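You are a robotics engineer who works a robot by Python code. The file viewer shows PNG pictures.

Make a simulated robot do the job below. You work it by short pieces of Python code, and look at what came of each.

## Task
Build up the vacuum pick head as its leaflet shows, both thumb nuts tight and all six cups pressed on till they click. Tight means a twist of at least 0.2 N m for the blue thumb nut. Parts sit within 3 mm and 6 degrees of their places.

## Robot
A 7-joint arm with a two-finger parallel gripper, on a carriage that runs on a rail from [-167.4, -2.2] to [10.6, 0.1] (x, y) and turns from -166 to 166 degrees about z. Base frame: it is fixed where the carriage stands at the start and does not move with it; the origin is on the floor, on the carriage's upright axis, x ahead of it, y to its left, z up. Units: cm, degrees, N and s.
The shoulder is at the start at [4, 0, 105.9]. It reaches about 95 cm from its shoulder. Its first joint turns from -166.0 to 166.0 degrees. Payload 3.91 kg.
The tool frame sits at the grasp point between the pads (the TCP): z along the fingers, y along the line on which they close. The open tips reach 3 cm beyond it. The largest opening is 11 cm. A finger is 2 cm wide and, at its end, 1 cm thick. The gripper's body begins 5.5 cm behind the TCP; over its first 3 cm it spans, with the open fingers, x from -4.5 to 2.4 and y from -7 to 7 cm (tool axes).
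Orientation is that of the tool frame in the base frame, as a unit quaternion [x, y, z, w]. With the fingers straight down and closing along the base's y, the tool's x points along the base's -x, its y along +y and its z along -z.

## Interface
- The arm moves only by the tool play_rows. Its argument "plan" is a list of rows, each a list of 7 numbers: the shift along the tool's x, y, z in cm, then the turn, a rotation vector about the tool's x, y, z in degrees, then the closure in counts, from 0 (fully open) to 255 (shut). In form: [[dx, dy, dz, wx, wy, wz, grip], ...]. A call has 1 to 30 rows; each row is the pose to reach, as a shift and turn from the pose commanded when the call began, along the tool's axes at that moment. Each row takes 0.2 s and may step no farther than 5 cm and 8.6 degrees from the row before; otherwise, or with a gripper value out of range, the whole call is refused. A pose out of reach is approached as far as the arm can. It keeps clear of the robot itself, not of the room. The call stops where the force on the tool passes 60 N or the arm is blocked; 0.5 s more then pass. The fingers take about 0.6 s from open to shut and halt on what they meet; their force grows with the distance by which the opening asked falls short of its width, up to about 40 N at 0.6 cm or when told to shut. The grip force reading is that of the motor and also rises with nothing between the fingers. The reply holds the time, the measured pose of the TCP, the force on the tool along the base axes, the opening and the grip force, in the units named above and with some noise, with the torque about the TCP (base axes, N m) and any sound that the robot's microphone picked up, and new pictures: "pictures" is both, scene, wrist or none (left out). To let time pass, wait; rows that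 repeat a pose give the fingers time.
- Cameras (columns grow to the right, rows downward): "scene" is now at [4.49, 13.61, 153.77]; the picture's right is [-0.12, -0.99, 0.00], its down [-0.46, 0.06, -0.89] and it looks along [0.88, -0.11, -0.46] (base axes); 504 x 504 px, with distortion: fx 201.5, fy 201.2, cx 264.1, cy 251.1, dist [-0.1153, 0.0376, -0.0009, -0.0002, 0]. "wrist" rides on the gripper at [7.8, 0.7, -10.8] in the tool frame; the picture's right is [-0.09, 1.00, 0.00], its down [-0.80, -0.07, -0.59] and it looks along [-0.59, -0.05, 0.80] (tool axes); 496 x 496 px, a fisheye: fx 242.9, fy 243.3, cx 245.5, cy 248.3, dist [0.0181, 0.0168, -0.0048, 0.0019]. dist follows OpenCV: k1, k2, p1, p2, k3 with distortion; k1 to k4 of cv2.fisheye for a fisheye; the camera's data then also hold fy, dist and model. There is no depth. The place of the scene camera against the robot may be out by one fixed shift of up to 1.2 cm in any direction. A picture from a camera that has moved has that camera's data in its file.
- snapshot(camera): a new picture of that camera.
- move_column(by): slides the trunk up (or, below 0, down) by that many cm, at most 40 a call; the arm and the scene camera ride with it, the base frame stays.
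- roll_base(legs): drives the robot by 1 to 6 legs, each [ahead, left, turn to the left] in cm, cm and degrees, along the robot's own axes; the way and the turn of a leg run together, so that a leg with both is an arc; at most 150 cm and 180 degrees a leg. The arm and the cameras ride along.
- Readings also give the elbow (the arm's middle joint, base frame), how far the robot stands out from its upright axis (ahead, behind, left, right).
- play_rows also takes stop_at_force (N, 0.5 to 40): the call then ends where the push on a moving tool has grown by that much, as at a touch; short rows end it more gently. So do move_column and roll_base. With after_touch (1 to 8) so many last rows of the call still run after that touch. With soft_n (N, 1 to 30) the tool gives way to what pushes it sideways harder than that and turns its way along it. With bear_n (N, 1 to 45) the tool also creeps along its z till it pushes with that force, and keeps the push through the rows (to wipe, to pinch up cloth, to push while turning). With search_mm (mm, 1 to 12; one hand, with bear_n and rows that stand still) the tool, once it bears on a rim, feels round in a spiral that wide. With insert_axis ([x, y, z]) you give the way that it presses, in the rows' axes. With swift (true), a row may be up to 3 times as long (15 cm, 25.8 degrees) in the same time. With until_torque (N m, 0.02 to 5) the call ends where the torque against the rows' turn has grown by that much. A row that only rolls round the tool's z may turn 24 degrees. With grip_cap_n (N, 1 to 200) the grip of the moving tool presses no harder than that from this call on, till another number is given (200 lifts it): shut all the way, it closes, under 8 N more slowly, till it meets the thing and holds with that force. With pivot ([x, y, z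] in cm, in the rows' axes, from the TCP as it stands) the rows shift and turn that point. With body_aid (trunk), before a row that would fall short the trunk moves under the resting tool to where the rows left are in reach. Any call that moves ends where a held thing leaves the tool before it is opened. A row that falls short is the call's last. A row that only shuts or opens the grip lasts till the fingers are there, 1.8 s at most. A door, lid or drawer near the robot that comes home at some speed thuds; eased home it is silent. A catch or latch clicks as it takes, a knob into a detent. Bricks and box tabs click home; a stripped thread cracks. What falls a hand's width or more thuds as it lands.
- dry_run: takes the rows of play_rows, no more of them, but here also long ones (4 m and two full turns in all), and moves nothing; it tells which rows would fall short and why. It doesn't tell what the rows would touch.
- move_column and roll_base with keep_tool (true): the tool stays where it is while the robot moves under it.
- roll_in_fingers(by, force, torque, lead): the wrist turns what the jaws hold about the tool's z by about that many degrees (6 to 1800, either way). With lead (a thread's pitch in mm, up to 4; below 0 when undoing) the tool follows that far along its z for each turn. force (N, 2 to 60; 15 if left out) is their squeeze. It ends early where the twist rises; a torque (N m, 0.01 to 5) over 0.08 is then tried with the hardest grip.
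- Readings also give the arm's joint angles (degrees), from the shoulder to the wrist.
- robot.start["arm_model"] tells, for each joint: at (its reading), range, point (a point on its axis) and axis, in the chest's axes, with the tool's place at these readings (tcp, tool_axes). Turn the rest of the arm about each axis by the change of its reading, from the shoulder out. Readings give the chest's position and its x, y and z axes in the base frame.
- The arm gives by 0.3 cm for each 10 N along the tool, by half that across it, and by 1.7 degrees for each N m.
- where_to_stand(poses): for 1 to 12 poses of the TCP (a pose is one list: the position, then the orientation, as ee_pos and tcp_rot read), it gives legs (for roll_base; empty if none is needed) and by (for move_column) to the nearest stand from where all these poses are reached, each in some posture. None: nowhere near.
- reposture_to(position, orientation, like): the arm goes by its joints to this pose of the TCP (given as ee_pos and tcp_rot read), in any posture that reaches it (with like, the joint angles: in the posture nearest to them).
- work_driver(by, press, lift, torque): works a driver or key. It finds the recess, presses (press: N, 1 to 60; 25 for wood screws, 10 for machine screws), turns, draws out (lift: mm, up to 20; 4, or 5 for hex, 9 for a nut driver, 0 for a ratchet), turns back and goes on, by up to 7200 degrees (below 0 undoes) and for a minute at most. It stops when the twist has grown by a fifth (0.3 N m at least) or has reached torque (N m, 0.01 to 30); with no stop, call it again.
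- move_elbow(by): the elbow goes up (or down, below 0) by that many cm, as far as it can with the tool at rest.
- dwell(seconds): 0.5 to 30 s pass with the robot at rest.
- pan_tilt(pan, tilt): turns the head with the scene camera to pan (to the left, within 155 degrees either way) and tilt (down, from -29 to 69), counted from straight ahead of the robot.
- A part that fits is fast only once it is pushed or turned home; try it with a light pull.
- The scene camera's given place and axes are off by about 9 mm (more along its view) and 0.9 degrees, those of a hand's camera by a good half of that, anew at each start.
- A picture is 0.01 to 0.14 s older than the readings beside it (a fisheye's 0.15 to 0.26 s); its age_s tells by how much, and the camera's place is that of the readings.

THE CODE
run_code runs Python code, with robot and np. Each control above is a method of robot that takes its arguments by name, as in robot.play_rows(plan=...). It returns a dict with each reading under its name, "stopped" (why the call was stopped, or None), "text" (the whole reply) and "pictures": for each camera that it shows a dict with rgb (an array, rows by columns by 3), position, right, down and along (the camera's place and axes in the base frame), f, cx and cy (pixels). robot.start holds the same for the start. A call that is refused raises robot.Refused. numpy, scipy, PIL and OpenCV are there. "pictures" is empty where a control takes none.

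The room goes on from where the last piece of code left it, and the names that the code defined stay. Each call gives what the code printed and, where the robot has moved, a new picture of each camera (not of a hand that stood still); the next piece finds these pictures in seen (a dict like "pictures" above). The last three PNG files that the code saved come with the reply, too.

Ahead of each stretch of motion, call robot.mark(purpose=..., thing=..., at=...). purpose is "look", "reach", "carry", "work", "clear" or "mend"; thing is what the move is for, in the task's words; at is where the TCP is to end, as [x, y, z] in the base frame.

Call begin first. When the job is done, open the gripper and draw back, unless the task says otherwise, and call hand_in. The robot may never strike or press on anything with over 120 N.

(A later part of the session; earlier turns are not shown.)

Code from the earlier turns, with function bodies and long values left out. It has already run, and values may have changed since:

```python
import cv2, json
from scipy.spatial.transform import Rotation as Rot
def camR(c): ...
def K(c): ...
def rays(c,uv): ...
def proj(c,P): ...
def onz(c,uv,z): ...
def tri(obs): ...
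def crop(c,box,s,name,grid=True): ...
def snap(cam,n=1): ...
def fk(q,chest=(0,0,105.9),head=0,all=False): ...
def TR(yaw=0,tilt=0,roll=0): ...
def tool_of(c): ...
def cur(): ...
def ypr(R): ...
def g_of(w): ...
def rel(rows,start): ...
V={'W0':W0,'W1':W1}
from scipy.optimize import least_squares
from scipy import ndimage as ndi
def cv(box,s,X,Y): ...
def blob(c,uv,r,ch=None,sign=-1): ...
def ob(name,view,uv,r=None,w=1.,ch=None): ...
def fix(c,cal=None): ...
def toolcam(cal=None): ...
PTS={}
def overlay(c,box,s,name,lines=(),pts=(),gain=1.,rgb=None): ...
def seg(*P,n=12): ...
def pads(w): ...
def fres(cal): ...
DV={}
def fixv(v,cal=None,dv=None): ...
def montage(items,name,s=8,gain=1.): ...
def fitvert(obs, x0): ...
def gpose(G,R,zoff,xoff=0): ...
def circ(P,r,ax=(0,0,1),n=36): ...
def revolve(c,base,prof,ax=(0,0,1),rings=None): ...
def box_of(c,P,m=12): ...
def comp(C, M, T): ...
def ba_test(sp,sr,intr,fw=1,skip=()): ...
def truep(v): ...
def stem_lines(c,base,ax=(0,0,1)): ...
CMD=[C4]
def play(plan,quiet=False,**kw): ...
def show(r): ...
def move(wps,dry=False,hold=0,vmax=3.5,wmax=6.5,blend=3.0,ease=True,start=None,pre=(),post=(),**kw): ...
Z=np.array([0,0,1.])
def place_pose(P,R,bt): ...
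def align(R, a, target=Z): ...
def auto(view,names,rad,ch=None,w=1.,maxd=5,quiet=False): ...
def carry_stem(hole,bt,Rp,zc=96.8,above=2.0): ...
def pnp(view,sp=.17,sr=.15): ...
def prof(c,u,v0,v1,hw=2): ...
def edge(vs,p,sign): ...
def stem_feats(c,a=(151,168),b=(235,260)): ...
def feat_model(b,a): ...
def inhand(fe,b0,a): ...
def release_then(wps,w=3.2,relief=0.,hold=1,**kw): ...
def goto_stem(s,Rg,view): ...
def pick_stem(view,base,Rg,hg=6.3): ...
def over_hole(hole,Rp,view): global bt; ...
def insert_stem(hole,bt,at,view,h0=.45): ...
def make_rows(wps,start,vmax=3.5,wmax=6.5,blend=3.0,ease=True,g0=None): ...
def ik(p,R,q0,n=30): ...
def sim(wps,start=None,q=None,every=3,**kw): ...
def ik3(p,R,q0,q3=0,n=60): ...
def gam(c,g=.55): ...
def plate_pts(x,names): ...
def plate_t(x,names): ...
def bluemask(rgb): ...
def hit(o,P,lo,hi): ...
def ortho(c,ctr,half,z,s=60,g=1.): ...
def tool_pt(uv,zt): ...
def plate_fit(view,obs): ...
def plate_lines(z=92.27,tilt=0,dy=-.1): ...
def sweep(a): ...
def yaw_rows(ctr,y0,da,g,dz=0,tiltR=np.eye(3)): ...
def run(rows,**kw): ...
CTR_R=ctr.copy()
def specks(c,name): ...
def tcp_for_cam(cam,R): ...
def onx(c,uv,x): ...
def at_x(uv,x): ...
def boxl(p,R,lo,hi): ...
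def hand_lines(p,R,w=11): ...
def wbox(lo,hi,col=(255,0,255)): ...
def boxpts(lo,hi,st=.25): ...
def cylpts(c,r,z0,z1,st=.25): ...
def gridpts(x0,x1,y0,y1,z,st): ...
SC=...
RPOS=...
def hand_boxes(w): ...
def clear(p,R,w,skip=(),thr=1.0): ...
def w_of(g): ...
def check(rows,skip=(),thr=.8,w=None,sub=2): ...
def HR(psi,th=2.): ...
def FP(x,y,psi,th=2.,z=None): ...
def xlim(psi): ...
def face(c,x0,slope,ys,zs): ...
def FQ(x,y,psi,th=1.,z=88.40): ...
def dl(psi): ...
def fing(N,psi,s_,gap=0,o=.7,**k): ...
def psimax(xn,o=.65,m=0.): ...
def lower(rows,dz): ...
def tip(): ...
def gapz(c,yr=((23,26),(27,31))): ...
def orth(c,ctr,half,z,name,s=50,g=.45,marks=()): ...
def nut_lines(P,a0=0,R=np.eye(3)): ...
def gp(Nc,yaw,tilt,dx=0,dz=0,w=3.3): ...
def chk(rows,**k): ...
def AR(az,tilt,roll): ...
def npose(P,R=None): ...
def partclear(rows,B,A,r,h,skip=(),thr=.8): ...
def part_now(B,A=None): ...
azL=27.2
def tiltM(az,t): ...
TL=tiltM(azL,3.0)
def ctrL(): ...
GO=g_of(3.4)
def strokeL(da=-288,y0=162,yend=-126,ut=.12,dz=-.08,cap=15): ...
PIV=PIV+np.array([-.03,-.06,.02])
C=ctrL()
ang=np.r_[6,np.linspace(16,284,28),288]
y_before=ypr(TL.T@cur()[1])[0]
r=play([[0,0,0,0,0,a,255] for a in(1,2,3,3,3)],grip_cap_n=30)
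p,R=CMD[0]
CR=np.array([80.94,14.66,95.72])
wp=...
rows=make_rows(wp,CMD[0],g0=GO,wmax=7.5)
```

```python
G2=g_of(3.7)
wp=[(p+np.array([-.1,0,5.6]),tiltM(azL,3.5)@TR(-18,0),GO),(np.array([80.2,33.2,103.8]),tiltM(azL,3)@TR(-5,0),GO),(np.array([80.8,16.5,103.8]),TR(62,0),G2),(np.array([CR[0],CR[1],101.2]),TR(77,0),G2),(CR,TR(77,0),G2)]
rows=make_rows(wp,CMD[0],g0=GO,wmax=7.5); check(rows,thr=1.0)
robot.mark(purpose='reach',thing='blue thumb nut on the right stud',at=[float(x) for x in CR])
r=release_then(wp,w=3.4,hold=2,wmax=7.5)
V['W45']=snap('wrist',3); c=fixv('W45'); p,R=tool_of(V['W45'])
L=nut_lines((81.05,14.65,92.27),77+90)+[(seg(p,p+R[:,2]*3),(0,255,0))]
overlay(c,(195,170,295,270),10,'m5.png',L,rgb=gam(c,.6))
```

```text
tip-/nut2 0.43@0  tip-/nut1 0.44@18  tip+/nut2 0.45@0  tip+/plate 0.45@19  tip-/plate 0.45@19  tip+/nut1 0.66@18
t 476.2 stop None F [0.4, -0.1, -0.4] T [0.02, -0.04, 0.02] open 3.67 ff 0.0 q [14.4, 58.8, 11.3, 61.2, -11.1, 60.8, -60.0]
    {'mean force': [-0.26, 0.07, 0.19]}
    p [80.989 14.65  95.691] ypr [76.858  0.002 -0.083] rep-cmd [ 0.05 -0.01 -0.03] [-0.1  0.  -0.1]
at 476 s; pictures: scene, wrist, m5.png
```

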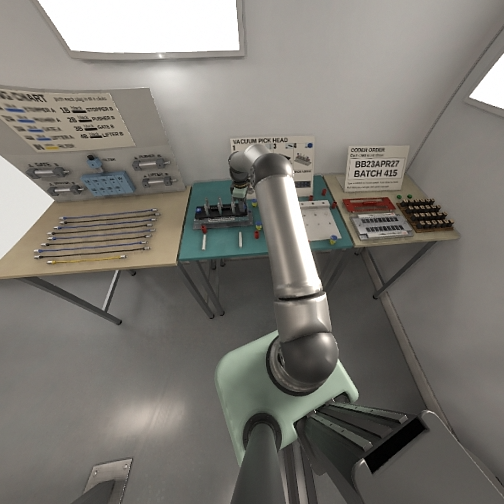

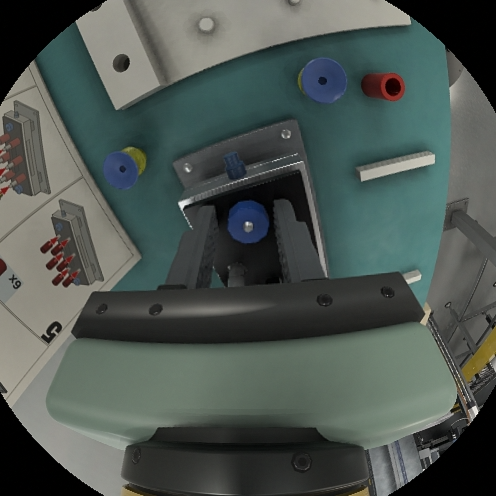

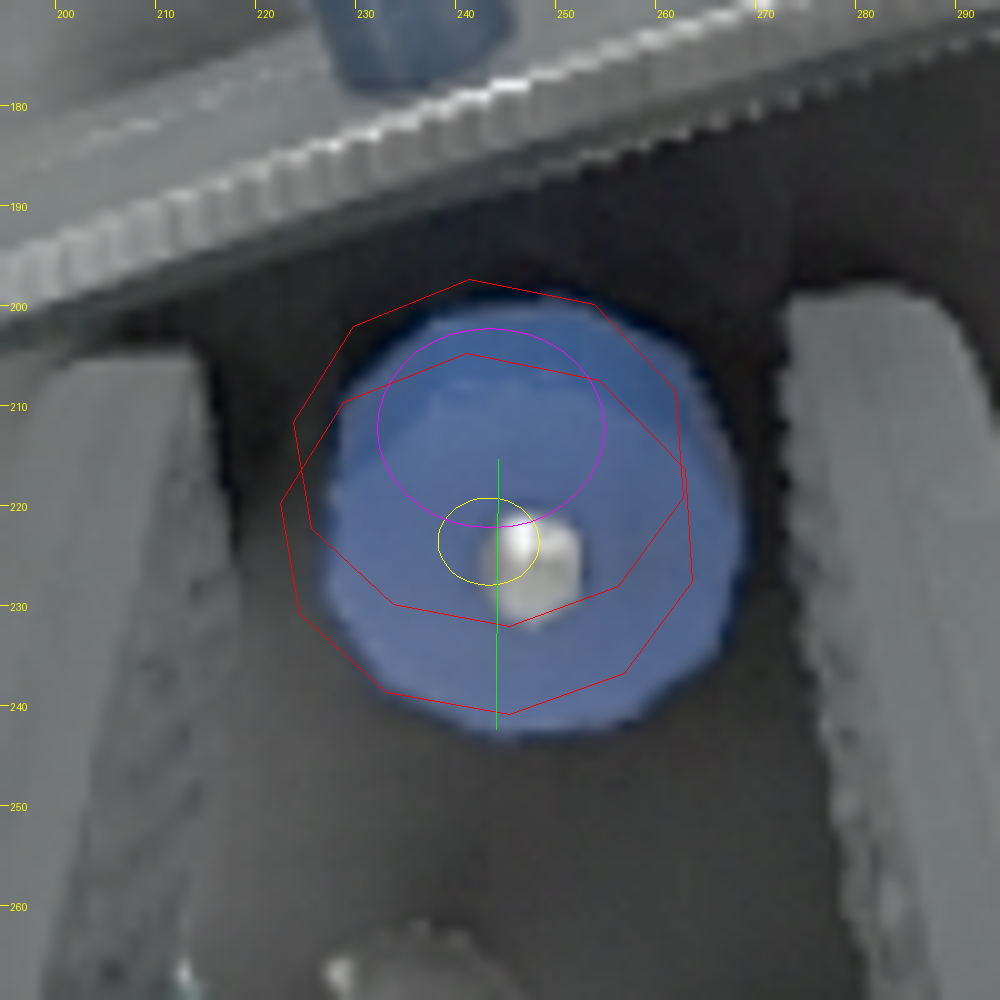

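```python
CR=CR+np.array([-.15,.11,0])
robot.mark(purpose='work',thing='blue thumb nut on the right stud: tighten it',at=[float(x) for x in CR])
r=run([(CR,TR(70,0),GO),(CR,TR(66,0),GO),(CR,TR(66,0),255)],grip_cap_n=20)
ang=np.r_[3,np.linspace(9,205,29)]
r=run([(CR-Z*.03*a/205,TR(66-a,0),255) for a in ang],until_torque=.3,pictures='wrist')
V['W46']=snap('wrist',3)
overlay(V['W46'],(130,90,400,310),5,'m6.png',[],rgb=gam(V['W46'],.55))
```

```text
t 477.7 stop None F [2.3, -2.5, 0.2] T [-0.02, -0.01, -0.01] open 2.5 ff 17.8 q [13.1, 58.3, 9.0, 61.9, -8.9, 60.2, -49.8]
    p [81.036 14.695 95.827] ypr [65.81   0.091 -0.327] rep-cmd [ 0.25 -0.08  0.11] [-0.2  0.1 -0.3]
t 484.1 stop None F [-0.5, -3.0, -0.1] T [-0.17, 0.03, 0.19] open 2.37 ff 18.7 q [-6.7, 62.0, -32.1, 61.8, 31.1, 64.0, 134.2]
    p [80.839 14.665 95.707] ypr [-138.788    0.08     0.356] rep-cmd [ 0.05 -0.1   0.02] [0.2 0.1 0.4]
at 484 s; pictures: scene, wrist, m6.png
```

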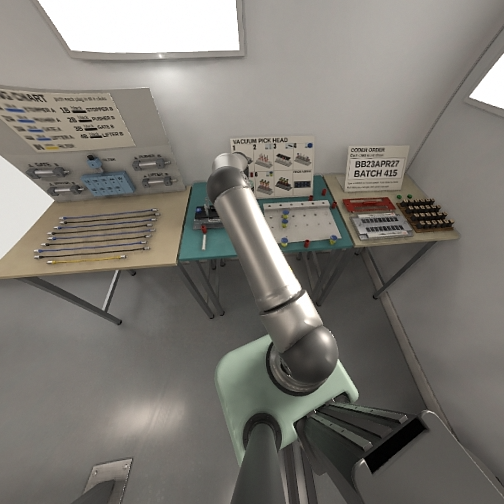

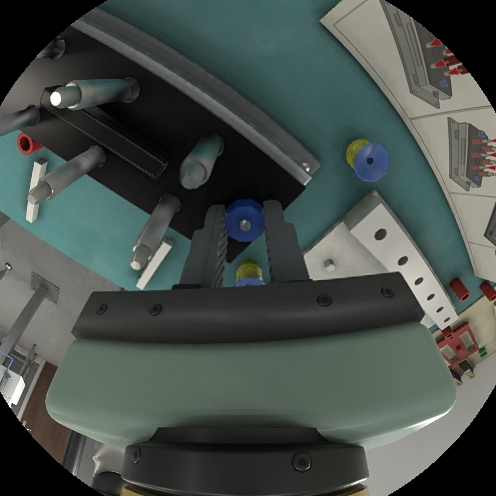

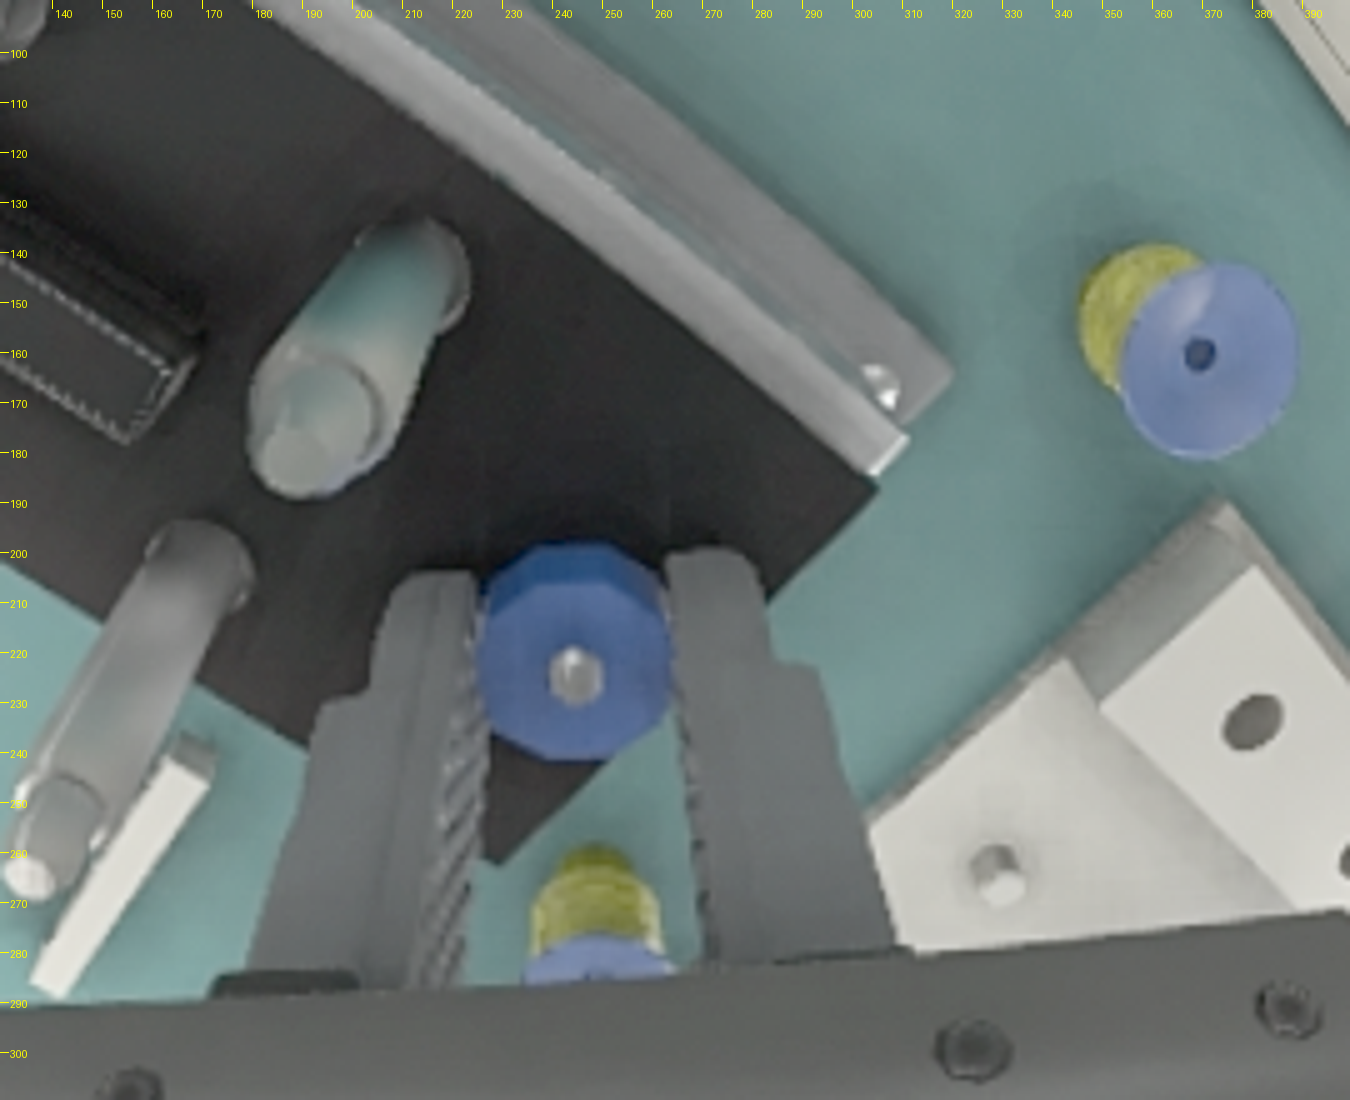

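```python
r=play([[0,0,0,0,0,0,255]]*2,grip_cap_n=35)
t0=r['ft_torque'][2]
r=play([[0,0,0,0,0,a,255] for a in np.arange(1.5,34,2.5)],until_torque=max(.08,.33-t0),pictures='wrist')
V['W47']=snap('wrist',3)
crop(gam(V['W47'],.6),(205,185,285,265),8,'m6.png')
```

```text
t 484.5 stop None F [-1.3, -2.8, 0.3] T [-0.01, 0.05, 0.18] open 2.32 ff 30.9 q [-6.8, 62.0, -32.2, 61.7, 31.1, 64.0, 134.6]
    {'mean force': [-1.15, -3.66, 0.31]}
    p [80.922 14.658 95.697] ypr [-139.009    0.155    0.37 ] rep-cmd [ 0.13 -0.11  0.01] [-0.   0.2  0.4]
t 489.7 stop None F [-3.0, -2.8, -0.5] T [0.27, -0.04, 0.27] open 2.34 ff 31.5 q [-9.0, 63.5, -37.4, 61.6, 36.4, 65.5, 163.1]
    p [80.855 14.81  95.607] ypr [-169.935   -0.07     0.253] rep-cmd [ 0.06  0.04 -0.08] [ 0.6 -0.1  0.3]
at 490 s; pictures: scene, wrist, m6.png
```

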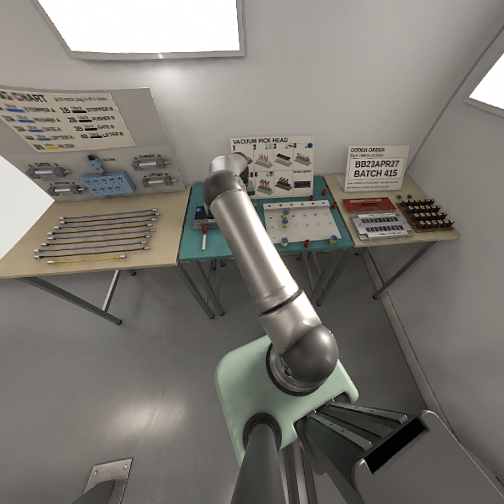

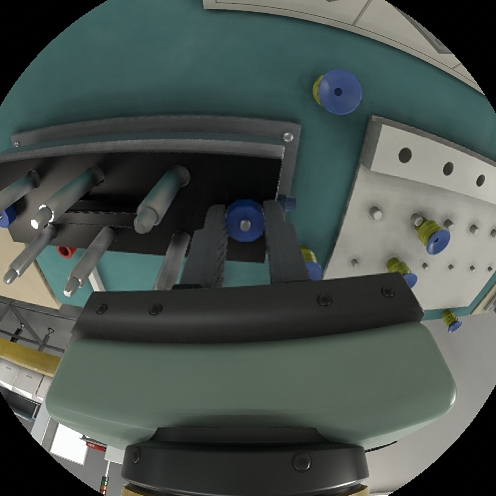

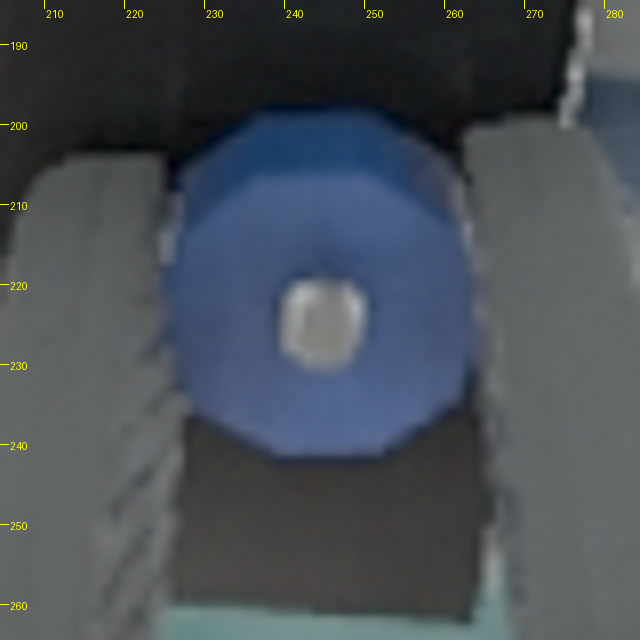

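```python
CR=np.array([80.82,14.72,95.68])
r=run([(CMD[0][0],CMD[0][1],GO)]+yaw_rows(CR,-170.5,199,GO)+[(CR,TR(28.5,0),255)],grip_cap_n=35)
r=play([[0,0,0,0,0,a,255] for a in np.arange(2,62,3.)],until_torque=.35,pictures='wrist')
V['W48']=snap('wrist',3)
crop(gam(V['W48'],.6),(205,185,285,265),8,'m6.png')
```

```text
t 493.4 stop None F [-0.6, -1.2, 1.1] T [-0.06, -0.08, 0.05] open 2.48 ff 26.0 q [9.8, 58.2, 2.3, 61.8, -2.5, 59.8, -16.0]
    p [80.932 14.716 95.542] ypr [28.702  0.139 -0.283] rep-cmd [ 0.11 -0.   -0.14] [ 0.2  0.1 -0.3]
t 498.9 stop None F [-2.8, -3.7, -0.7] T [0.03, -0.02, 0.33] open 2.33 ff 30.5 q [3.8, 58.8, -9.8, 61.2, 9.4, 60.8, 36.2]
    p [80.918 14.712 95.696] ypr [-29.832   0.025  -0.22 ] rep-cmd [ 0.1  -0.01  0.02] [ 0.7  0.  -0.2]
at 499 s; pictures: scene, wrist, m6.png
```

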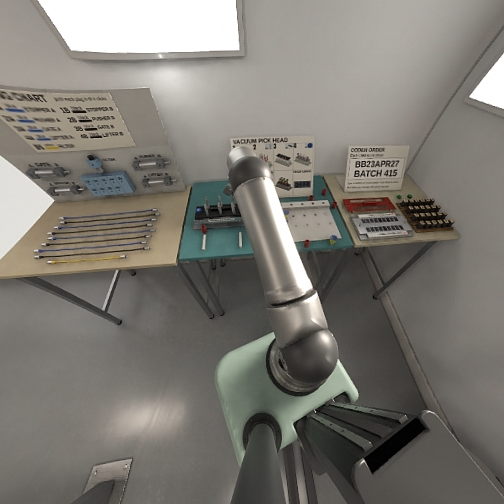

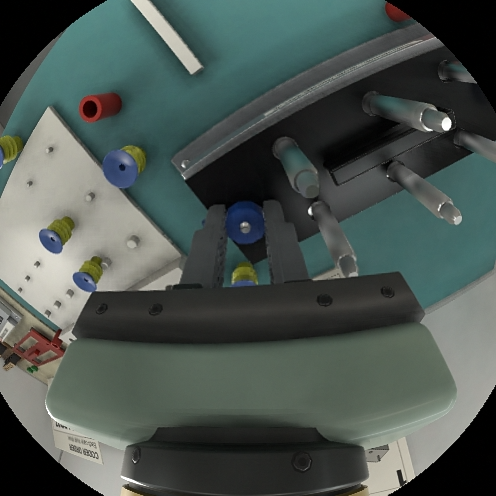

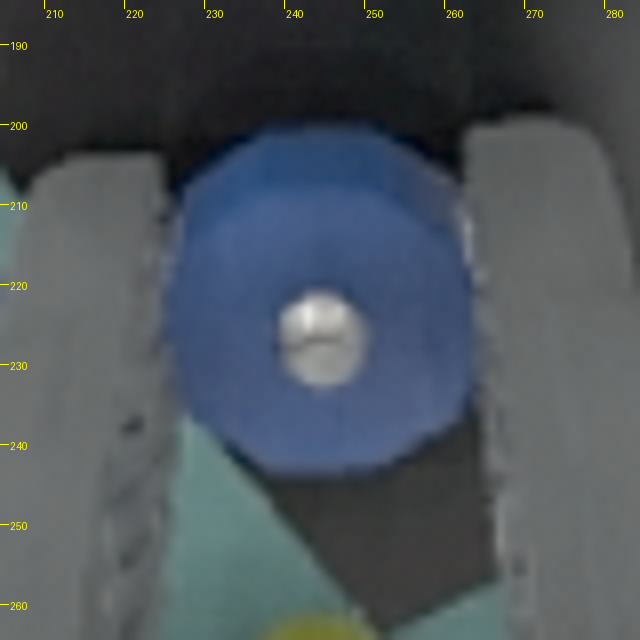

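```python
def phase(v,ctr,ztop):
    c=fixv(v); rgb=c['rgb'].astype(float); m=rgb[...,2]-rgb[...,0]
    # centre of the top face from the picture itself
    P0=onz(c,ctr,ztop)[0]; a=np.radians(np.arange(0,360,2.)); rr=np.arange(.9,1.6,.01)
    A,Rr=np.meshgrid(a,rr,indexing='ij'); P=np.c_[P0[0]+(Rr*np.cos(A)).ravel(),P0[1]+(Rr*np.sin(A)).ravel(),np.full(A.size,ztop)]
    uv=proj(c,P); I=ndi.map_coordinates(rgb.mean(2),[uv[:,1],uv[:,0]],order=3).reshape(A.shape)
    g=np.abs(np.gradient(ndi.gaussian_filter1d(I,2,axis=1),axis=1)); e=rr[g.argmax(1)]; w=g.max(1)
    p,R=tool_of(V[v]); d=np.c_[np.cos(a),np.sin(a),0*a]@R[:,0]; k=np.abs(d)>.6
    X=np.c_[np.ones(len(a)),np.cos(a),np.sin(a),np.cos(2*a),np.sin(2*a),np.cos(10*a),np.sin(10*a)][k]
    s=least_squares(lambda b:X@b-e[k],np.r_[1.25,np.zeros(6)],loss='soft_l1',f_scale=.02).x
    return round(np.degrees(np.arctan2(s[6],s[5]))/10%36,1),round(np.hypot(s[5],s[6]),3),round(ypr(R)[0],1)
for v,ctr in(('W28',(243.5,221.5)),('W45',(248,225.5)),('W46',(244.8,223.5)),('W47',(244.7,223.5)),('W48',(244.7,225)),('W42',(245,227.5)),('W43',(245,225)),('W44',(245,223))):
    print(v,phase(v,ctr,93.7))
```

```text
W28 (np.float64(28.8), np.float64(0.025), np.float64(149.0))
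W45 (np.float64(20.8), np.float64(0.014), np.float64(76.9))
W46 (np.float64(20.6), np.float64(0.03), np.float64(-138.8))
W47 (np.float64(28.9), np.float64(0.02), np.float64(-169.9))
W48 (np.float64(32.6), np.float64(0.012), np.float64(-29.8))
W42 (np.float64(11.2), np.float64(0.042), np.float64(-126.4))
W43 (np.float64(15.4), np.float64(0.035), np.float64(-126.2))
W44 (np.float64(14.4), np.float64(0.027), np.float64(-19.5))
at 499 s; pictures: none, as the robot has not moved
```

```python
from scipy.spatial import ConvexHull
STEM={i:PTS['h%d'%i][:2].copy() for i in range(1,7)}
RS=.6; ZSH=97.6; ZTIP=98.63
def cam_off(c,d):
    c=dict(c); c['position']=c['position']+d[:3]
    if len(d)>3:
        Rr=Rot.from_rotvec(np.radians(d[3:6])).as_matrix()
        for k in('right','down','along'): c[k]=Rr@c[k]
    return c
def sil(c,P,r,z0,z1,n=14,ax=Z):
    # the two side edges of an upright cylinder as seen from the camera
    P=np.array(P,float); P=np.r_[P[:2],0] if len(P)==2 else P
    v=c['position']-P; v=v-ax*(v@ax); D=np.linalg.norm(v); v/=D; s=np.cross(ax,v); k=r/D; out=[]
    for sg in(1,-1):
        e=P+r*(v*k+sg*s*np.sqrt(1-k*k)); out.append(e+np.outer(np.linspace(z0,z1,n),ax))
    return out
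def arc(c,P,r,side,span=60,n=9,ax=Z):
    P=np.array(P,float); v=c['position']-P; v=v-ax*(v@ax); v/=np.linalg.norm(v); s=np.cross(ax,v); t=np.radians(np.linspace(-span,span,n))
    return P+r*(np.outer(np.cos(t),v*side)+np.outer(np.sin(t),s))
def polymask(c,pts,M,grow=2):
    uv=proj(c,pts); uv=uv[np.isfinite(uv).all(1)]
    m=np.zeros(M.shape,np.uint8); cv2.fillConvexPoly(m,cv2.convexHull(np.round(uv).astype(np.int32)),1)
    if grow: m=cv2.dilate(m,np.ones((2*grow+1,2*grow+1),np.uint8))
    return M|(m>0)
def handmask(c,p,R,w):
    M=np.zeros((496,496),bool); yy,xx=np.mgrid[:496,:496]; M|=np.hypot(xx-245.5,yy-248.3)>272; M|=(xx<4)|(yy<4)|(xx>491)|(yy>491)
    M|=(yy>284-(xx-250)*.06-3)&(xx>42)&(xx<462)
    for n,(lo,hi) in hand_boxes(w).items():
        if n[:3] in('tip','fin'): M=polymask(c,p+boxpts(lo,hi,1.)@R.T,M)
    return M
def rapid(c,curves,x0,prior,mask,steps=(4,3,2,1.5),chan=None,verbose=False):
    # curves(x) -> (camera, list of (polyline, weight, extra mask or None))
    img=ndi.gaussian_filter(c['rgb'].astype(float),(.6,.6,0)); img=255*(img/255)**.6; x=np.array(x0,float)
    for rng in steps:
        cc,L=curves(x); T=[];Nn=[];W=[];keep=[]
        for P,w,m in L:
            uv=proj(cc,P); t=np.gradient(uv,axis=0); t/=np.linalg.norm(t,axis=1)[:,None]+1e-9; n=np.c_[-t[:,1],t[:,0]]
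            iu=np.clip(np.round(uv).astype(int),0,495); ok=~(mask if m is None else mask|m)[iu[:,1],iu[:,0]]
            s=np.arange(-rng-.5,rng+.51,.25); Q=uv[:,None]+n[:,None]*s[None,:,None]
            I=np.stack([ndi.map_coordinates(img[...,k],[Q[...,1],Q[...,0]],order=1,mode='nearest') for k in range(3)],-1)
            g=np.linalg.norm(I[:,4:]-I[:,:-4],axis=2); s=s[2:-2]; gs=g*np.exp(-.5*(s/(rng*.9))**2)
            j=np.clip(gs.argmax(1),1,len(s)-2); i=np.arange(len(j)); a,b,cq=g[i,j-1],g[i,j],g[i,j+1]
            sub=np.clip((a-cq)/(2*(a-2*b+cq)-1e-9),-1,1)*.25; ok&=b>5
            T.append(uv+n*(s[j]+sub)[:,None]);Nn.append(n);W.append(w*np.clip(b/18,0,1)*ok)
        T=np.vstack(T);Nn=np.vstack(Nn);W=np.concatenate(W)
        def res(x):
            cc,L=curves(x); uv=proj(cc,np.vstack([l[0] for l in L])); return np.r_[((uv-T)*Nn).sum(1)*W,(x-x0)/prior*.6]
        s_=least_squares(res,x,loss='cauchy',f_scale=.45); x=s_.x
    r=s_.fun[:len(W)][W>.3]/W[W>.3]
    return x,dict(n=len(r),med=round(float(np.median(np.abs(r))),2),T=T[W>.3])
ON={}   # what sits on each stem
def fixed_edges():
    return [seg((76.62,12.6,91.33),(76.45,37.5,91.33),n=40),seg((76.62,12.6,88.65),(76.45,37.5,88.65),n=24),seg((75.56,10.9,85.87),(75.42,39.2,85.87),n=24)]
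def fit_cam(v,w,held=None,show_=None,box=None,s=5):
    c=fix(V[v],None); p,R=tool_of(V[v]); M=handmask(c,p,R,w)
    if held is not None: M=polymask(c,held,M)
    order=sorted(STEM,key=lambda i:np.linalg.norm(STEM[i]-c['position'][:2])); occ={}; m=np.zeros_like(M)
    for i in order:
        occ[i]=m.copy(); m=polymask(c,cylpts(STEM[i],.6,92.3,98.6,.5),m,1)
        if ON.get(i,0)>=1: m=polymask(c,cylpts(STEM[i],1.08,92.3,95.7,.5),m,1)
        if ON.get(i,0)>=2: m=polymask(c,np.vstack([cylpts(STEM[i],1.2,97.6,100.5,.5),cylpts(STEM[i],1.7,100.8,101.2,.5)]),m,1)
    def curves(x):
        cc=cam_off(c,x); L=[]
        for i in STEM:
            P=STEM[i]; on=ON.get(i,0)
            L+=[(l,1,occ[i]) for l in sil(cc,P,RS,92.9 if on==0 else 96.6,97.3,12 if on==0 else 4)]
            if on<2: L+=[(l,1,occ[i]) for l in sil(cc,P,.45,98.0,98.25,3)]+[(arc(cc,(P[0],P[1],ZTIP),.33,-1,50,5),1.5,occ[i])]
            if on>=1: L+=[(l,1,occ[i]) for l in sil(cc,P,RSL,92.6,95.4,8)]+[(arc(cc,(P[0],P[1],92.27),RSL,1,55,7),1,occ[i]),(arc(cc,(P[0],P[1],92.27+HSL),RSL,1,60,7),1,occ[i])]
        L+=[(l,.5,m) for l in fixed_edges()]
        return cc,L
    x,inf=rapid(c,curves,np.zeros(6),np.r_[[.25]*3,[.12]*3],M,steps=(5,4,3,2,1.5)); DV[v]=x
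    print(v,'cam off',np.round(x,2),inf['n'],inf['med'])
    if show_:
        cc,L=curves(x); overlay(cc,box or (60,60,440,300),s,show_,[(l[0],(255,0,255)) for l in L],rgb=gam(c,.6))
    return x
RSL=1.07; HSL=3.4
fit_cam('W48',2.4,show_='m5.png',box=(240,60,496,300),s=5); fit_cam('W37',2.5,show_='m6.png',box=(10,110,290,290),s=5)
for v in('W38','W39','W44','W46','W47'): fit_cam(v,2.4)
fit_cam('W30',11);fit_cam('W32',11);fit_cam('W34',11);
```

```text
W48 cam off [-0.34 -0.55  0.23  1.01 -0.47  2.51] 217 0.42
W37 cam off [-0.01  0.02  0.07  0.06 -0.02 -0.18] 243 0.3
W38 cam off [ 0.05 -0.01  0.23  0.34  0.04 -0.17] 223 0.23
W39 cam off [-0.03  0.    0.22  0.53 -0.01 -0.04] 194 0.29
W44 cam off [ 0.21  0.06 -0.08 -0.68 -0.06 -0.66] 163 0.39
W46 cam off [-0.37  0.46  0.21 -0.69 -1.57  3.41] 174 0.38
W47 cam off [ 0.16 -0.11  0.25 -0.08  0.03  0.54] 163 0.25
W30 cam off [-0.07 -0.02 -0.11  0.31 -0.04 -0.02] 253 0.42
W32 cam off [-0.12  0.16 -0.09 -0.03 -0.01 -0.17] 219 0.4
W34 cam off [-0.37  0.55 -0.07 -0.05 -0.02 -3.1 ] 137 0.41
at 499 s; pictures: m5.png, m6.png
```

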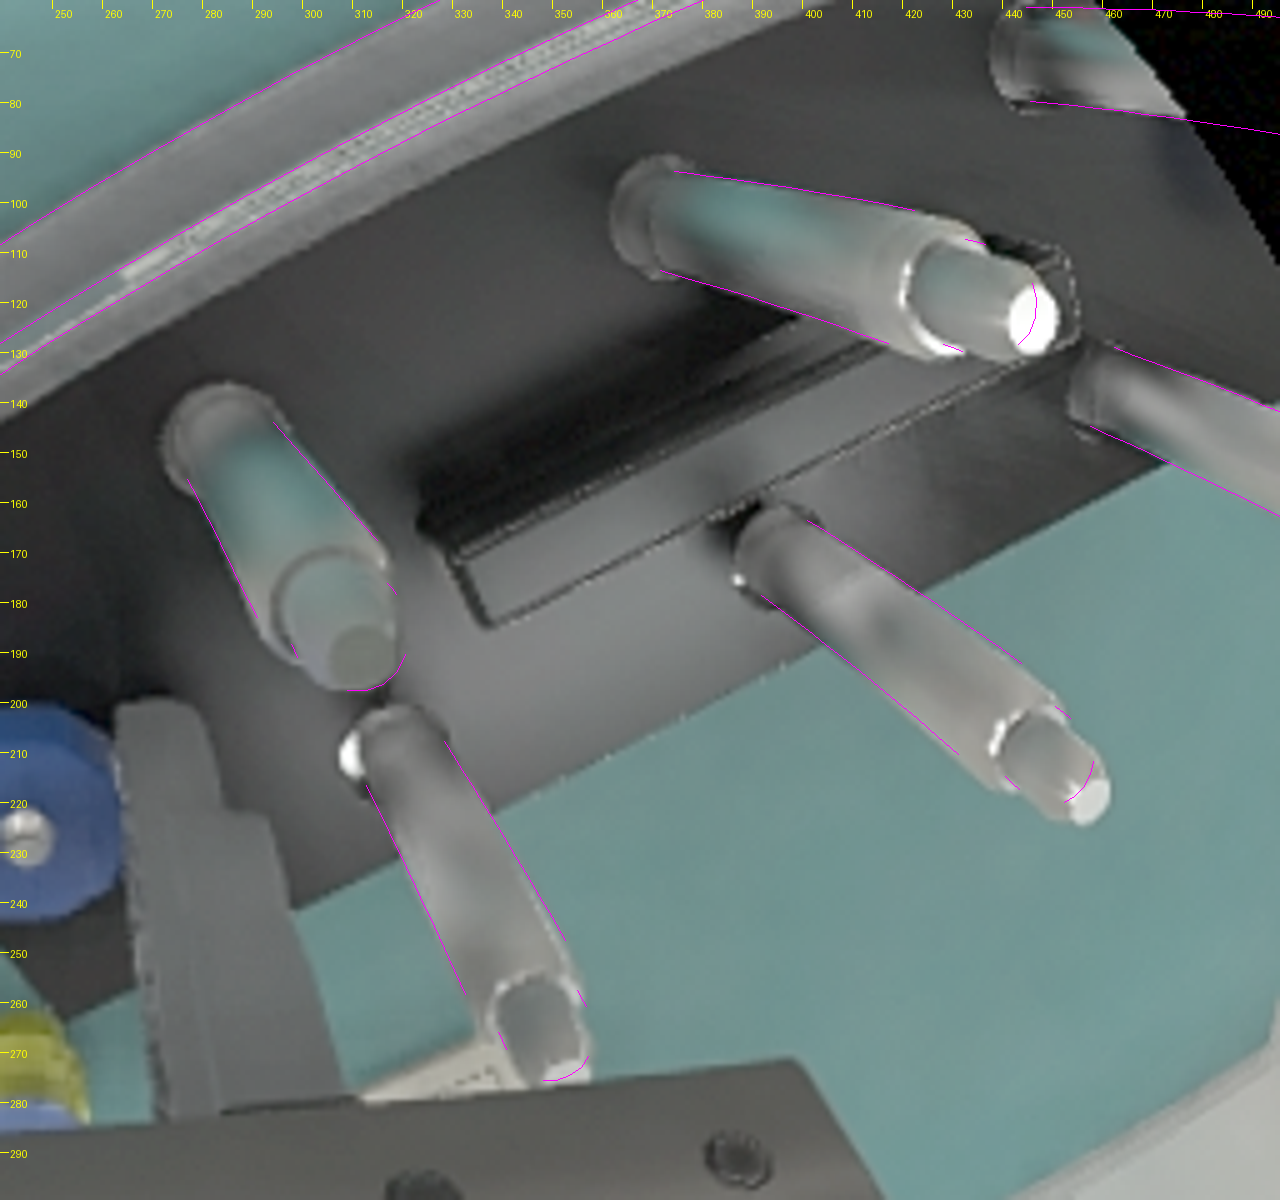

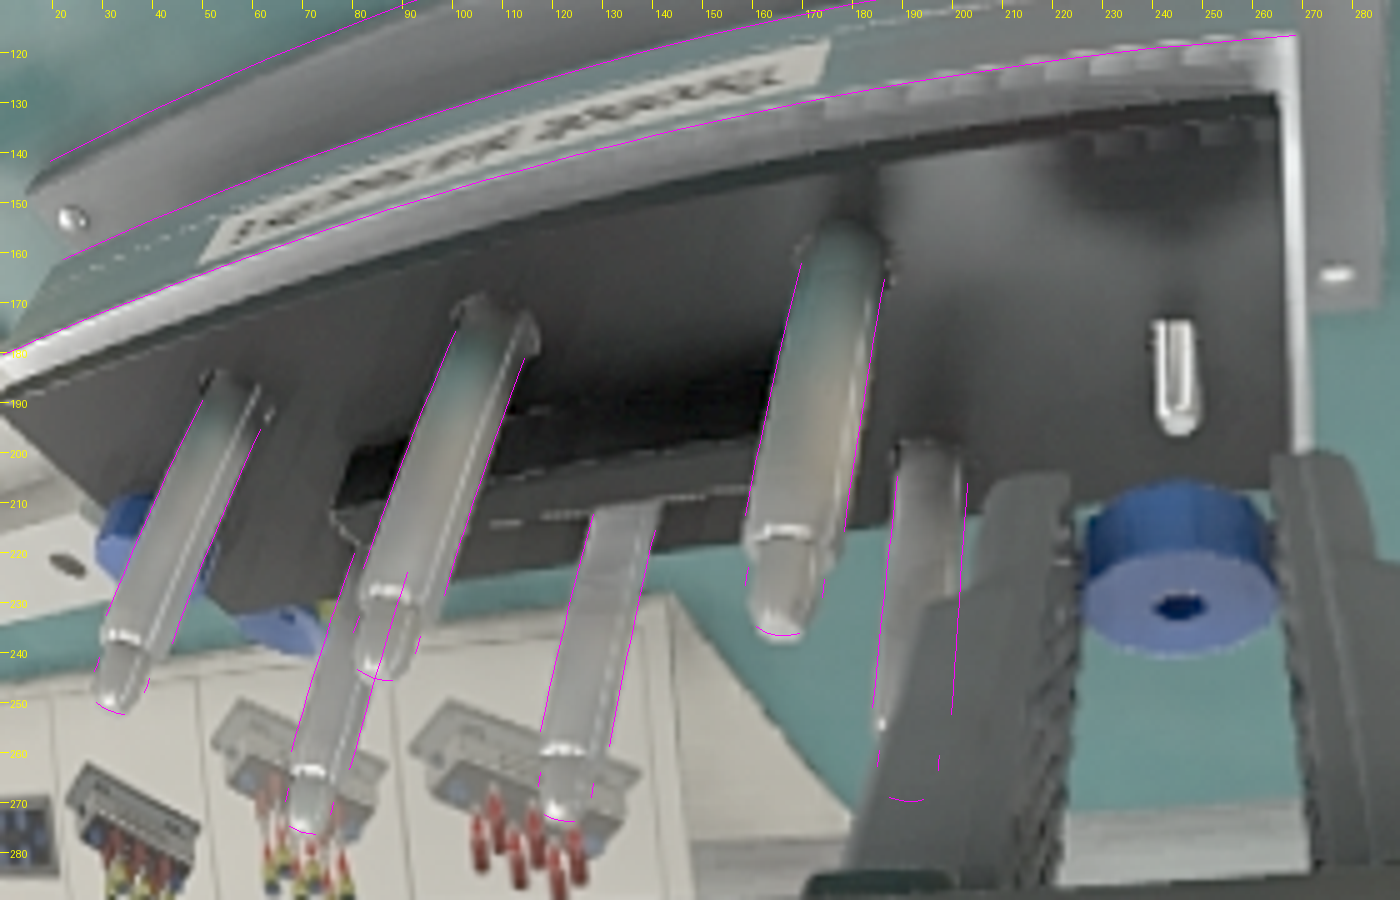

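```python
ZTIP=98.68
SC['nut1']=cylpts((81.05,14.65),1.3,92.27,93.7); SC['nut2']=cylpts((80.8,35.49),1.3,92.27,93.7)
for k,v in RPOS.items(): SC[k]=cylpts(v,1.08,85.85,89.25)
def sgrasp(name,yaw,tilt,h=2.55,zo=2.1,w=3.4):
    R=TR(yaw,tilt); return (np.array([*RPOS[name],85.87+h])-zo*R[:,2],R,g_of(w))
G=sgrasp('r2',10,12); p,R=CMD[0]
wp=[(p+Z*2.6,TR(-27,0),GO),(np.array([73,11.5,98.3]),TR(0,9),GO),(G[0]-G[1][:,2]*4,G[1],GO),G]
rows=make_rows(wp,CMD[0],g0=GO); check(rows,thr=1.0); print(len(rows))
robot.mark(purpose='reach',thing='red sleeve',at=[float(x) for x in G[0]])
r=release_then(wp,w=3.4,hold=0)
r=play([[0,0,0,0,0,0,255]]*2,grip_cap_n=15,pictures='wrist')
V['S1g']=snap('wrist',3); c=fixv('S1g'); p,R=tool_of(V['S1g'])
def sleeve_lines(P,ax=Z):
    P=np.array(P,float); return [(circ(P+ax*HSL,RSL,tuple(ax)),(0,255,0)),(circ(P+ax*HSL,.66,tuple(ax)),(0,255,0)),(circ(P,RSL,tuple(ax)),(0,255,255))]
overlay(c,(195,165,295,275),9,'m5.png',sleeve_lines((*RPOS['r2'],85.87)),rgb=gam(c,.6))
```

```text
tip+/nut1 0.47@0  tip-/nut1 0.55@0  tip-/r2 0.62@10  tip+/r2 0.63@10
12
t 502.4 stop None F [0.1, -0.2, -1.1] T [0.05, 0.02, 0.02] open 3.4 ff 0.1 q [12.3, 41.7, 0.3, 108.2, 0.4, 17.8, -2.4]
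    p [68.019  9.011 90.571] ypr [ 9.885 12.246 -0.025] rep-cmd [ 0.08 -0.09  0.1 ] [-0.1  0.2 -0. ]
t 504.3 stop None F [0.0, -0.2, 0.1] T [0.0, 0.0, 0.01] open 1.98 ff 12.1 q [12.3, 41.7, 0.3, 108.2, 0.4, 17.8, -2.4]
    {'mean force': [0.11, -0.05, -0.06]}
    p [68.024  9.012 90.587] ypr [ 9.888 12.285 -0.023] rep-cmd [ 0.08 -0.09  0.11] [-0.1  0.3 -0. ]
at 504 s; pictures: scene, wrist, m5.png
```

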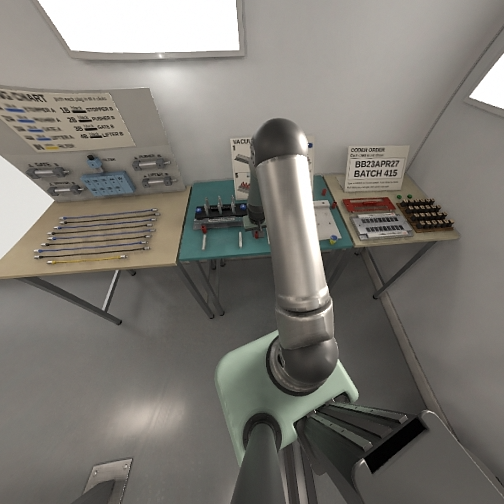

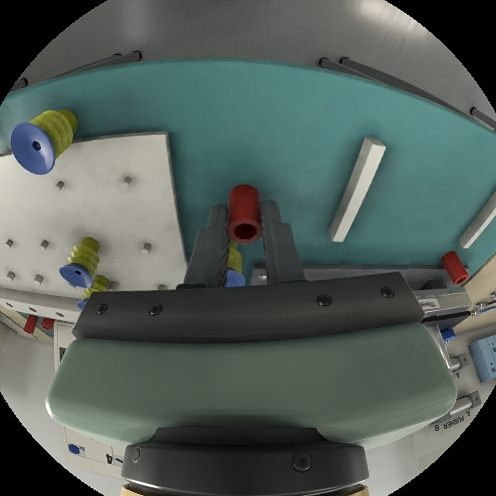

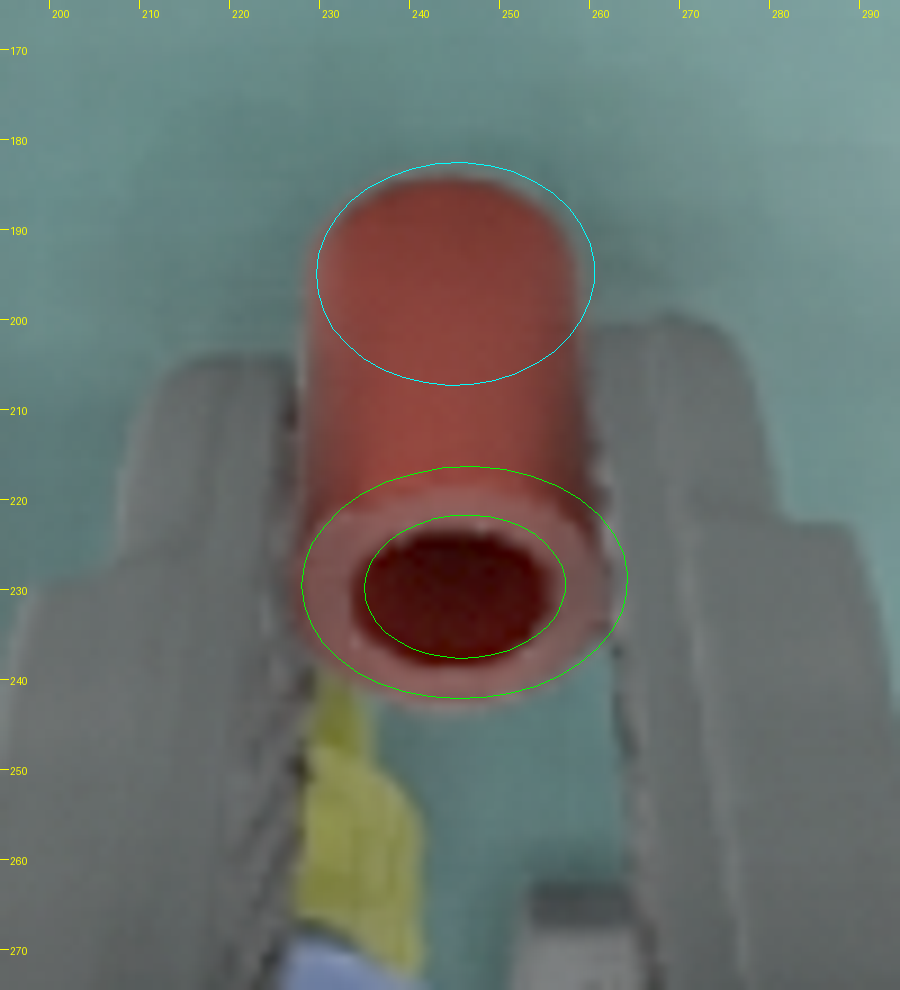

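```python
RBO=.66
def fit_sleeve(v,B0,A0,free_r=False,pz=.08,pt=.5,show_=None,cam=None):
    # B0: bottom centre in tool axes, A0: axis in tool axes
    c=fix(V[v],None); p,R=tool_of(V[v]); P0=p+R@B0; a0=R@A0
    M=np.zeros((496,496),bool); e1=np.cross(R[:,1],a0); e1/=np.linalg.norm(e1); e2=np.cross(a0,e1)
    def geo(x):
        a=a0+np.radians(x[3])*e1+np.radians(x[4])*e2; a/=np.linalg.norm(a); top=P0+a0*HSL+x[0]*e1+x[1]*e2+x[2]*a0
        return top-a*HSL,a,top
    def curves(x):
        P,a,top=geo(x); ro=RSL+x[5]; ri=RBO+x[6]
        return c,[(circ(top,ri,tuple(a),n=40),1,None),(arc(c,top,ro,-1,55,16,a),1,None),(arc(c,P,ro,1,75,20,a),1,None)]+[(l,1,None) for l in sil(c,P,ro,.1,1.3,8,a)]
    x,inf=rapid(c,curves,np.zeros(7),np.r_[.4,.4,pz,pt,pt,[.1 if free_r else .002]*2],M,steps=(4,3,2,1.5))
    P,a,top=geo(x); print(v,'sleeve',np.round(x,3),inf['n'],inf['med'],'bottom',np.round(P,2))
    if show_: overlay(c,(205,170,285,260),9,show_,[(l[0],(0,255,0)) for l in curves(x)[1]],rgb=gam(c,.6))
    return R.T@(P-p),R.T@a,x
p,R=tool_of(V['S1g']); B0=R.T@(np.array([*RPOS['r2'],85.95])-p); A0=R.T@Z
SB,SA,x=fit_sleeve('S1g',B0,A0,free_r=True,pz=.01,show_='m5.png'); print(SB,SA)
fit_sleeve('S1g',B0,A0,free_r=False,pz=.3)
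crop(gam(V['S1g'],.6),(0,95,100,190),9,'m6.png')
```

```text
S1g sleeve [ 0.018 -0.096  0.     0.193  0.127 -0.057 -0.016] 93 0.19 bottom [68.39  9.08 85.95]
[0.619 0.004 4.611] [-0.216  0.002 -0.976]
S1g sleeve [ 0.161 -0.107 -0.141  0.741  0.077 -0.04  -0.   ] 93 0.18 bottom [68.5   9.09 85.81]
at 504 s; pictures: m5.png, m6.png
```

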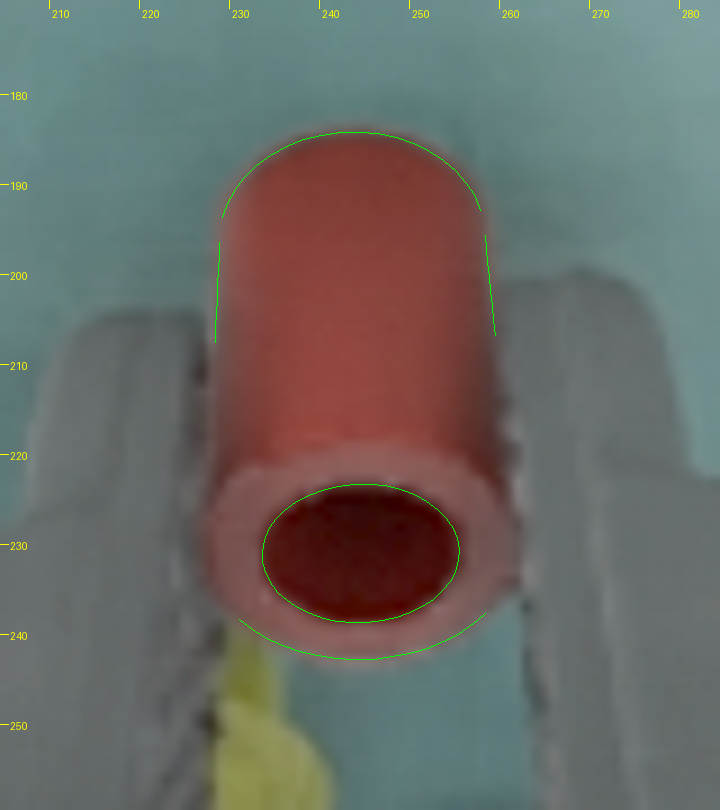

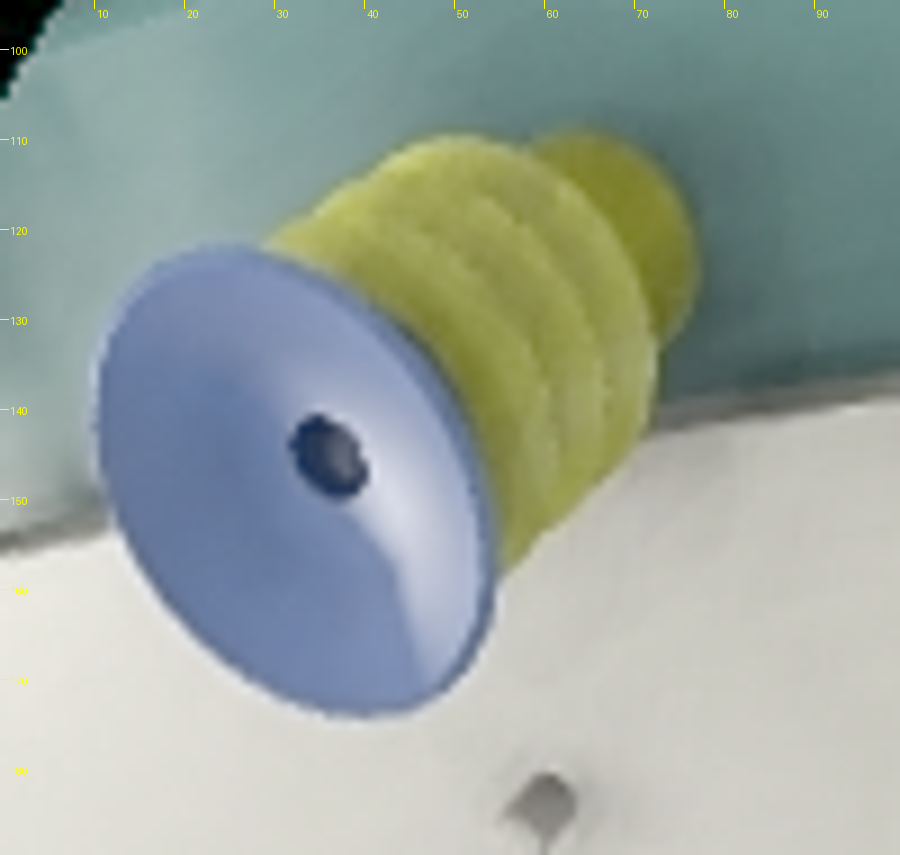

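```python
RSL=1.02; RBO=.645
def upright(A,yaw):
    # hand orientation with that yaw which stands the held axis A (tool axes) upright
    t=np.degrees(np.arctan2(-A[0],-A[2])); R=TR(yaw,t); a=R@A; v=np.cross(a,Z); n=np.linalg.norm(v)
    return (Rot.from_rotvec(v/n*np.arcsin(n)).as_matrix() if n>1e-9 else np.eye(3))@R
def held(P,R,B,g=255): return (np.array(P,float)-R@B,R,g)
del SC['r2']
Rp=upright(SA,12); s4=STEM[4]; b0=CMD[0][0]+CMD[0][1]@SB
wp=[held(b0+[.3,.2,5.5],CMD[0][1],SB),held((77.5,13.5,99.6),Rp,SB),held((s4[0]-.4,s4[1]-.4,100.2),Rp,SB),held((s4[0],s4[1],99.35),Rp,SB)]
rows=make_rows(wp,CMD[0]); check(rows,w=2,thr=1.2); partclear(rows,SB,SA,RSL,HSL,thr=1.2); print(len(rows))
robot.mark(purpose='carry',thing='red sleeve over a stem',at=[float(x) for x in held((s4[0],s4[1],92.3),Rp,SB)[0]])
r=move(wp,hold=2,pictures='wrist')
def heldpts(v,B,A,r,h):
    p,R=tool_of(V[v]); P=p+R@B; a=R@A
    return np.vstack([circ(P,r,tuple(a)),circ(P+a*h,r,tuple(a))])
def fit_cam(v,w,held=None,show_=None,box=None,s=5,extra=()):
    c=fix(V[v],None); p,R=tool_of(V[v]); M=handmask(c,p,R,w)
    if held is not None: M=polymask(c,held,M)
    order=sorted(STEM,key=lambda i:np.linalg.norm(STEM[i]-c['position'][:2])); occ={}; m=np.zeros_like(M)
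    for i in order:
        occ[i]=m.copy(); m=polymask(c,cylpts(STEM[i],.6,92.3,98.6,.5),m,1)
        if ON.get(i,0)>=1: m=polymask(c,cylpts(STEM[i],RSL,92.3,95.7,.5),m,1)
        if ON.get(i,0)>=2:
            cp=np.vstack([cylpts(STEM[i],1.25,97.6,100.5,.5),cylpts(STEM[i],1.7,100.8,101.3,.5)]); m=polymask(c,cp,m,1); occ[i]=polymask(c,cp,occ[i],1)
    def curves(x):
        cc=cam_off(c,x); L=[]
        for i in STEM:
            P=STEM[i]; on=ON.get(i,0)
            L+=[(l,1,occ[i]) for l in sil(cc,P,RS,92.9 if on==0 else 96.7,97.3,12 if on==0 else 4)]
            if on<2: L+=[(l,1,occ[i]) for l in sil(cc,P,.45,98.0,98.25,3)]+[(arc(cc,(P[0],P[1],ZTIP),.33,-1,50,5),1.5,occ[i])]
            if on>=1: L+=[(l,.6,occ[i]) for l in sil(cc,P,RSL,92.6,95.4,8)]+[(arc(cc,(P[0],P[1],92.27),RSL,1,55,7),.6,occ[i])]
        L+=[(l,.5,m) for l in fixed_edges()]
        return cc,L
    x,inf=rapid(c,curves,np.zeros(6),np.r_[[.15]*3,[.05]*3],M,steps=(5,4,3,2,1.5)); DV[v]=x
    print(v,'cam off',np.round(x,2),inf['n'],inf['med'])
    if show_:
        cc,L=curves(x); overlay(cc,box or (60,60,440,300),s,show_,[(l[0],(255,0,255)) for l in L]+list(extra),rgb=gam(c,.6))
    return x
def true_part(v,B,A):
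    p,R=truep(v); return p+R@B,R@A
V['S1h']=snap('wrist',3)
SB2,SA2,x=fit_sleeve('S1h',SB,SA,pz=.01); print(SB2-SB)
fit_cam('S1h',2,heldpts('S1h',SB,SA,RSL,HSL),show_='m5.png',box=(150,90,420,280),s=5)
P,a=true_part('S1h',SB,SA); print('true',P,a,'stem',s4,'reported',part_now(SB))
```

```text
all clear
part: {'s4': (0.72, 10)}
11
t 507.4 stop None F [0.1, 0.5, -1.2] T [-0.01, -0.02, 0.03] open 1.98 ff 12.3 q [5.6, 50.3, -0.1, 63.8, -0.5, 53.2, 2.6]
    {'mean force': [-0.3, -0.13, 0.18]}
    p [ 83.172  18.775 104.008] ypr [12.034 12.586  0.109] rep-cmd [ 0.15 -0.19  0.02] [0.1 0.1 0. ]
S1h sleeve [ 0.004  0.005 -0.001 -0.152  0.052 -0.     0.   ] 93 0.18 bottom [83.57 18.88 99.37]
[-0.012  0.001  0.003]
S1h cam off [ 0.02  0.07  0.14 -0.   -0.01 -0.03] 273 0.41
true [83.581 18.94  99.519] [-0.002 -0.     1.   ] stem [83.398 19.063] reported [83.561 18.871 99.373]
at 507 s; pictures: scene, wrist, m5.png
```

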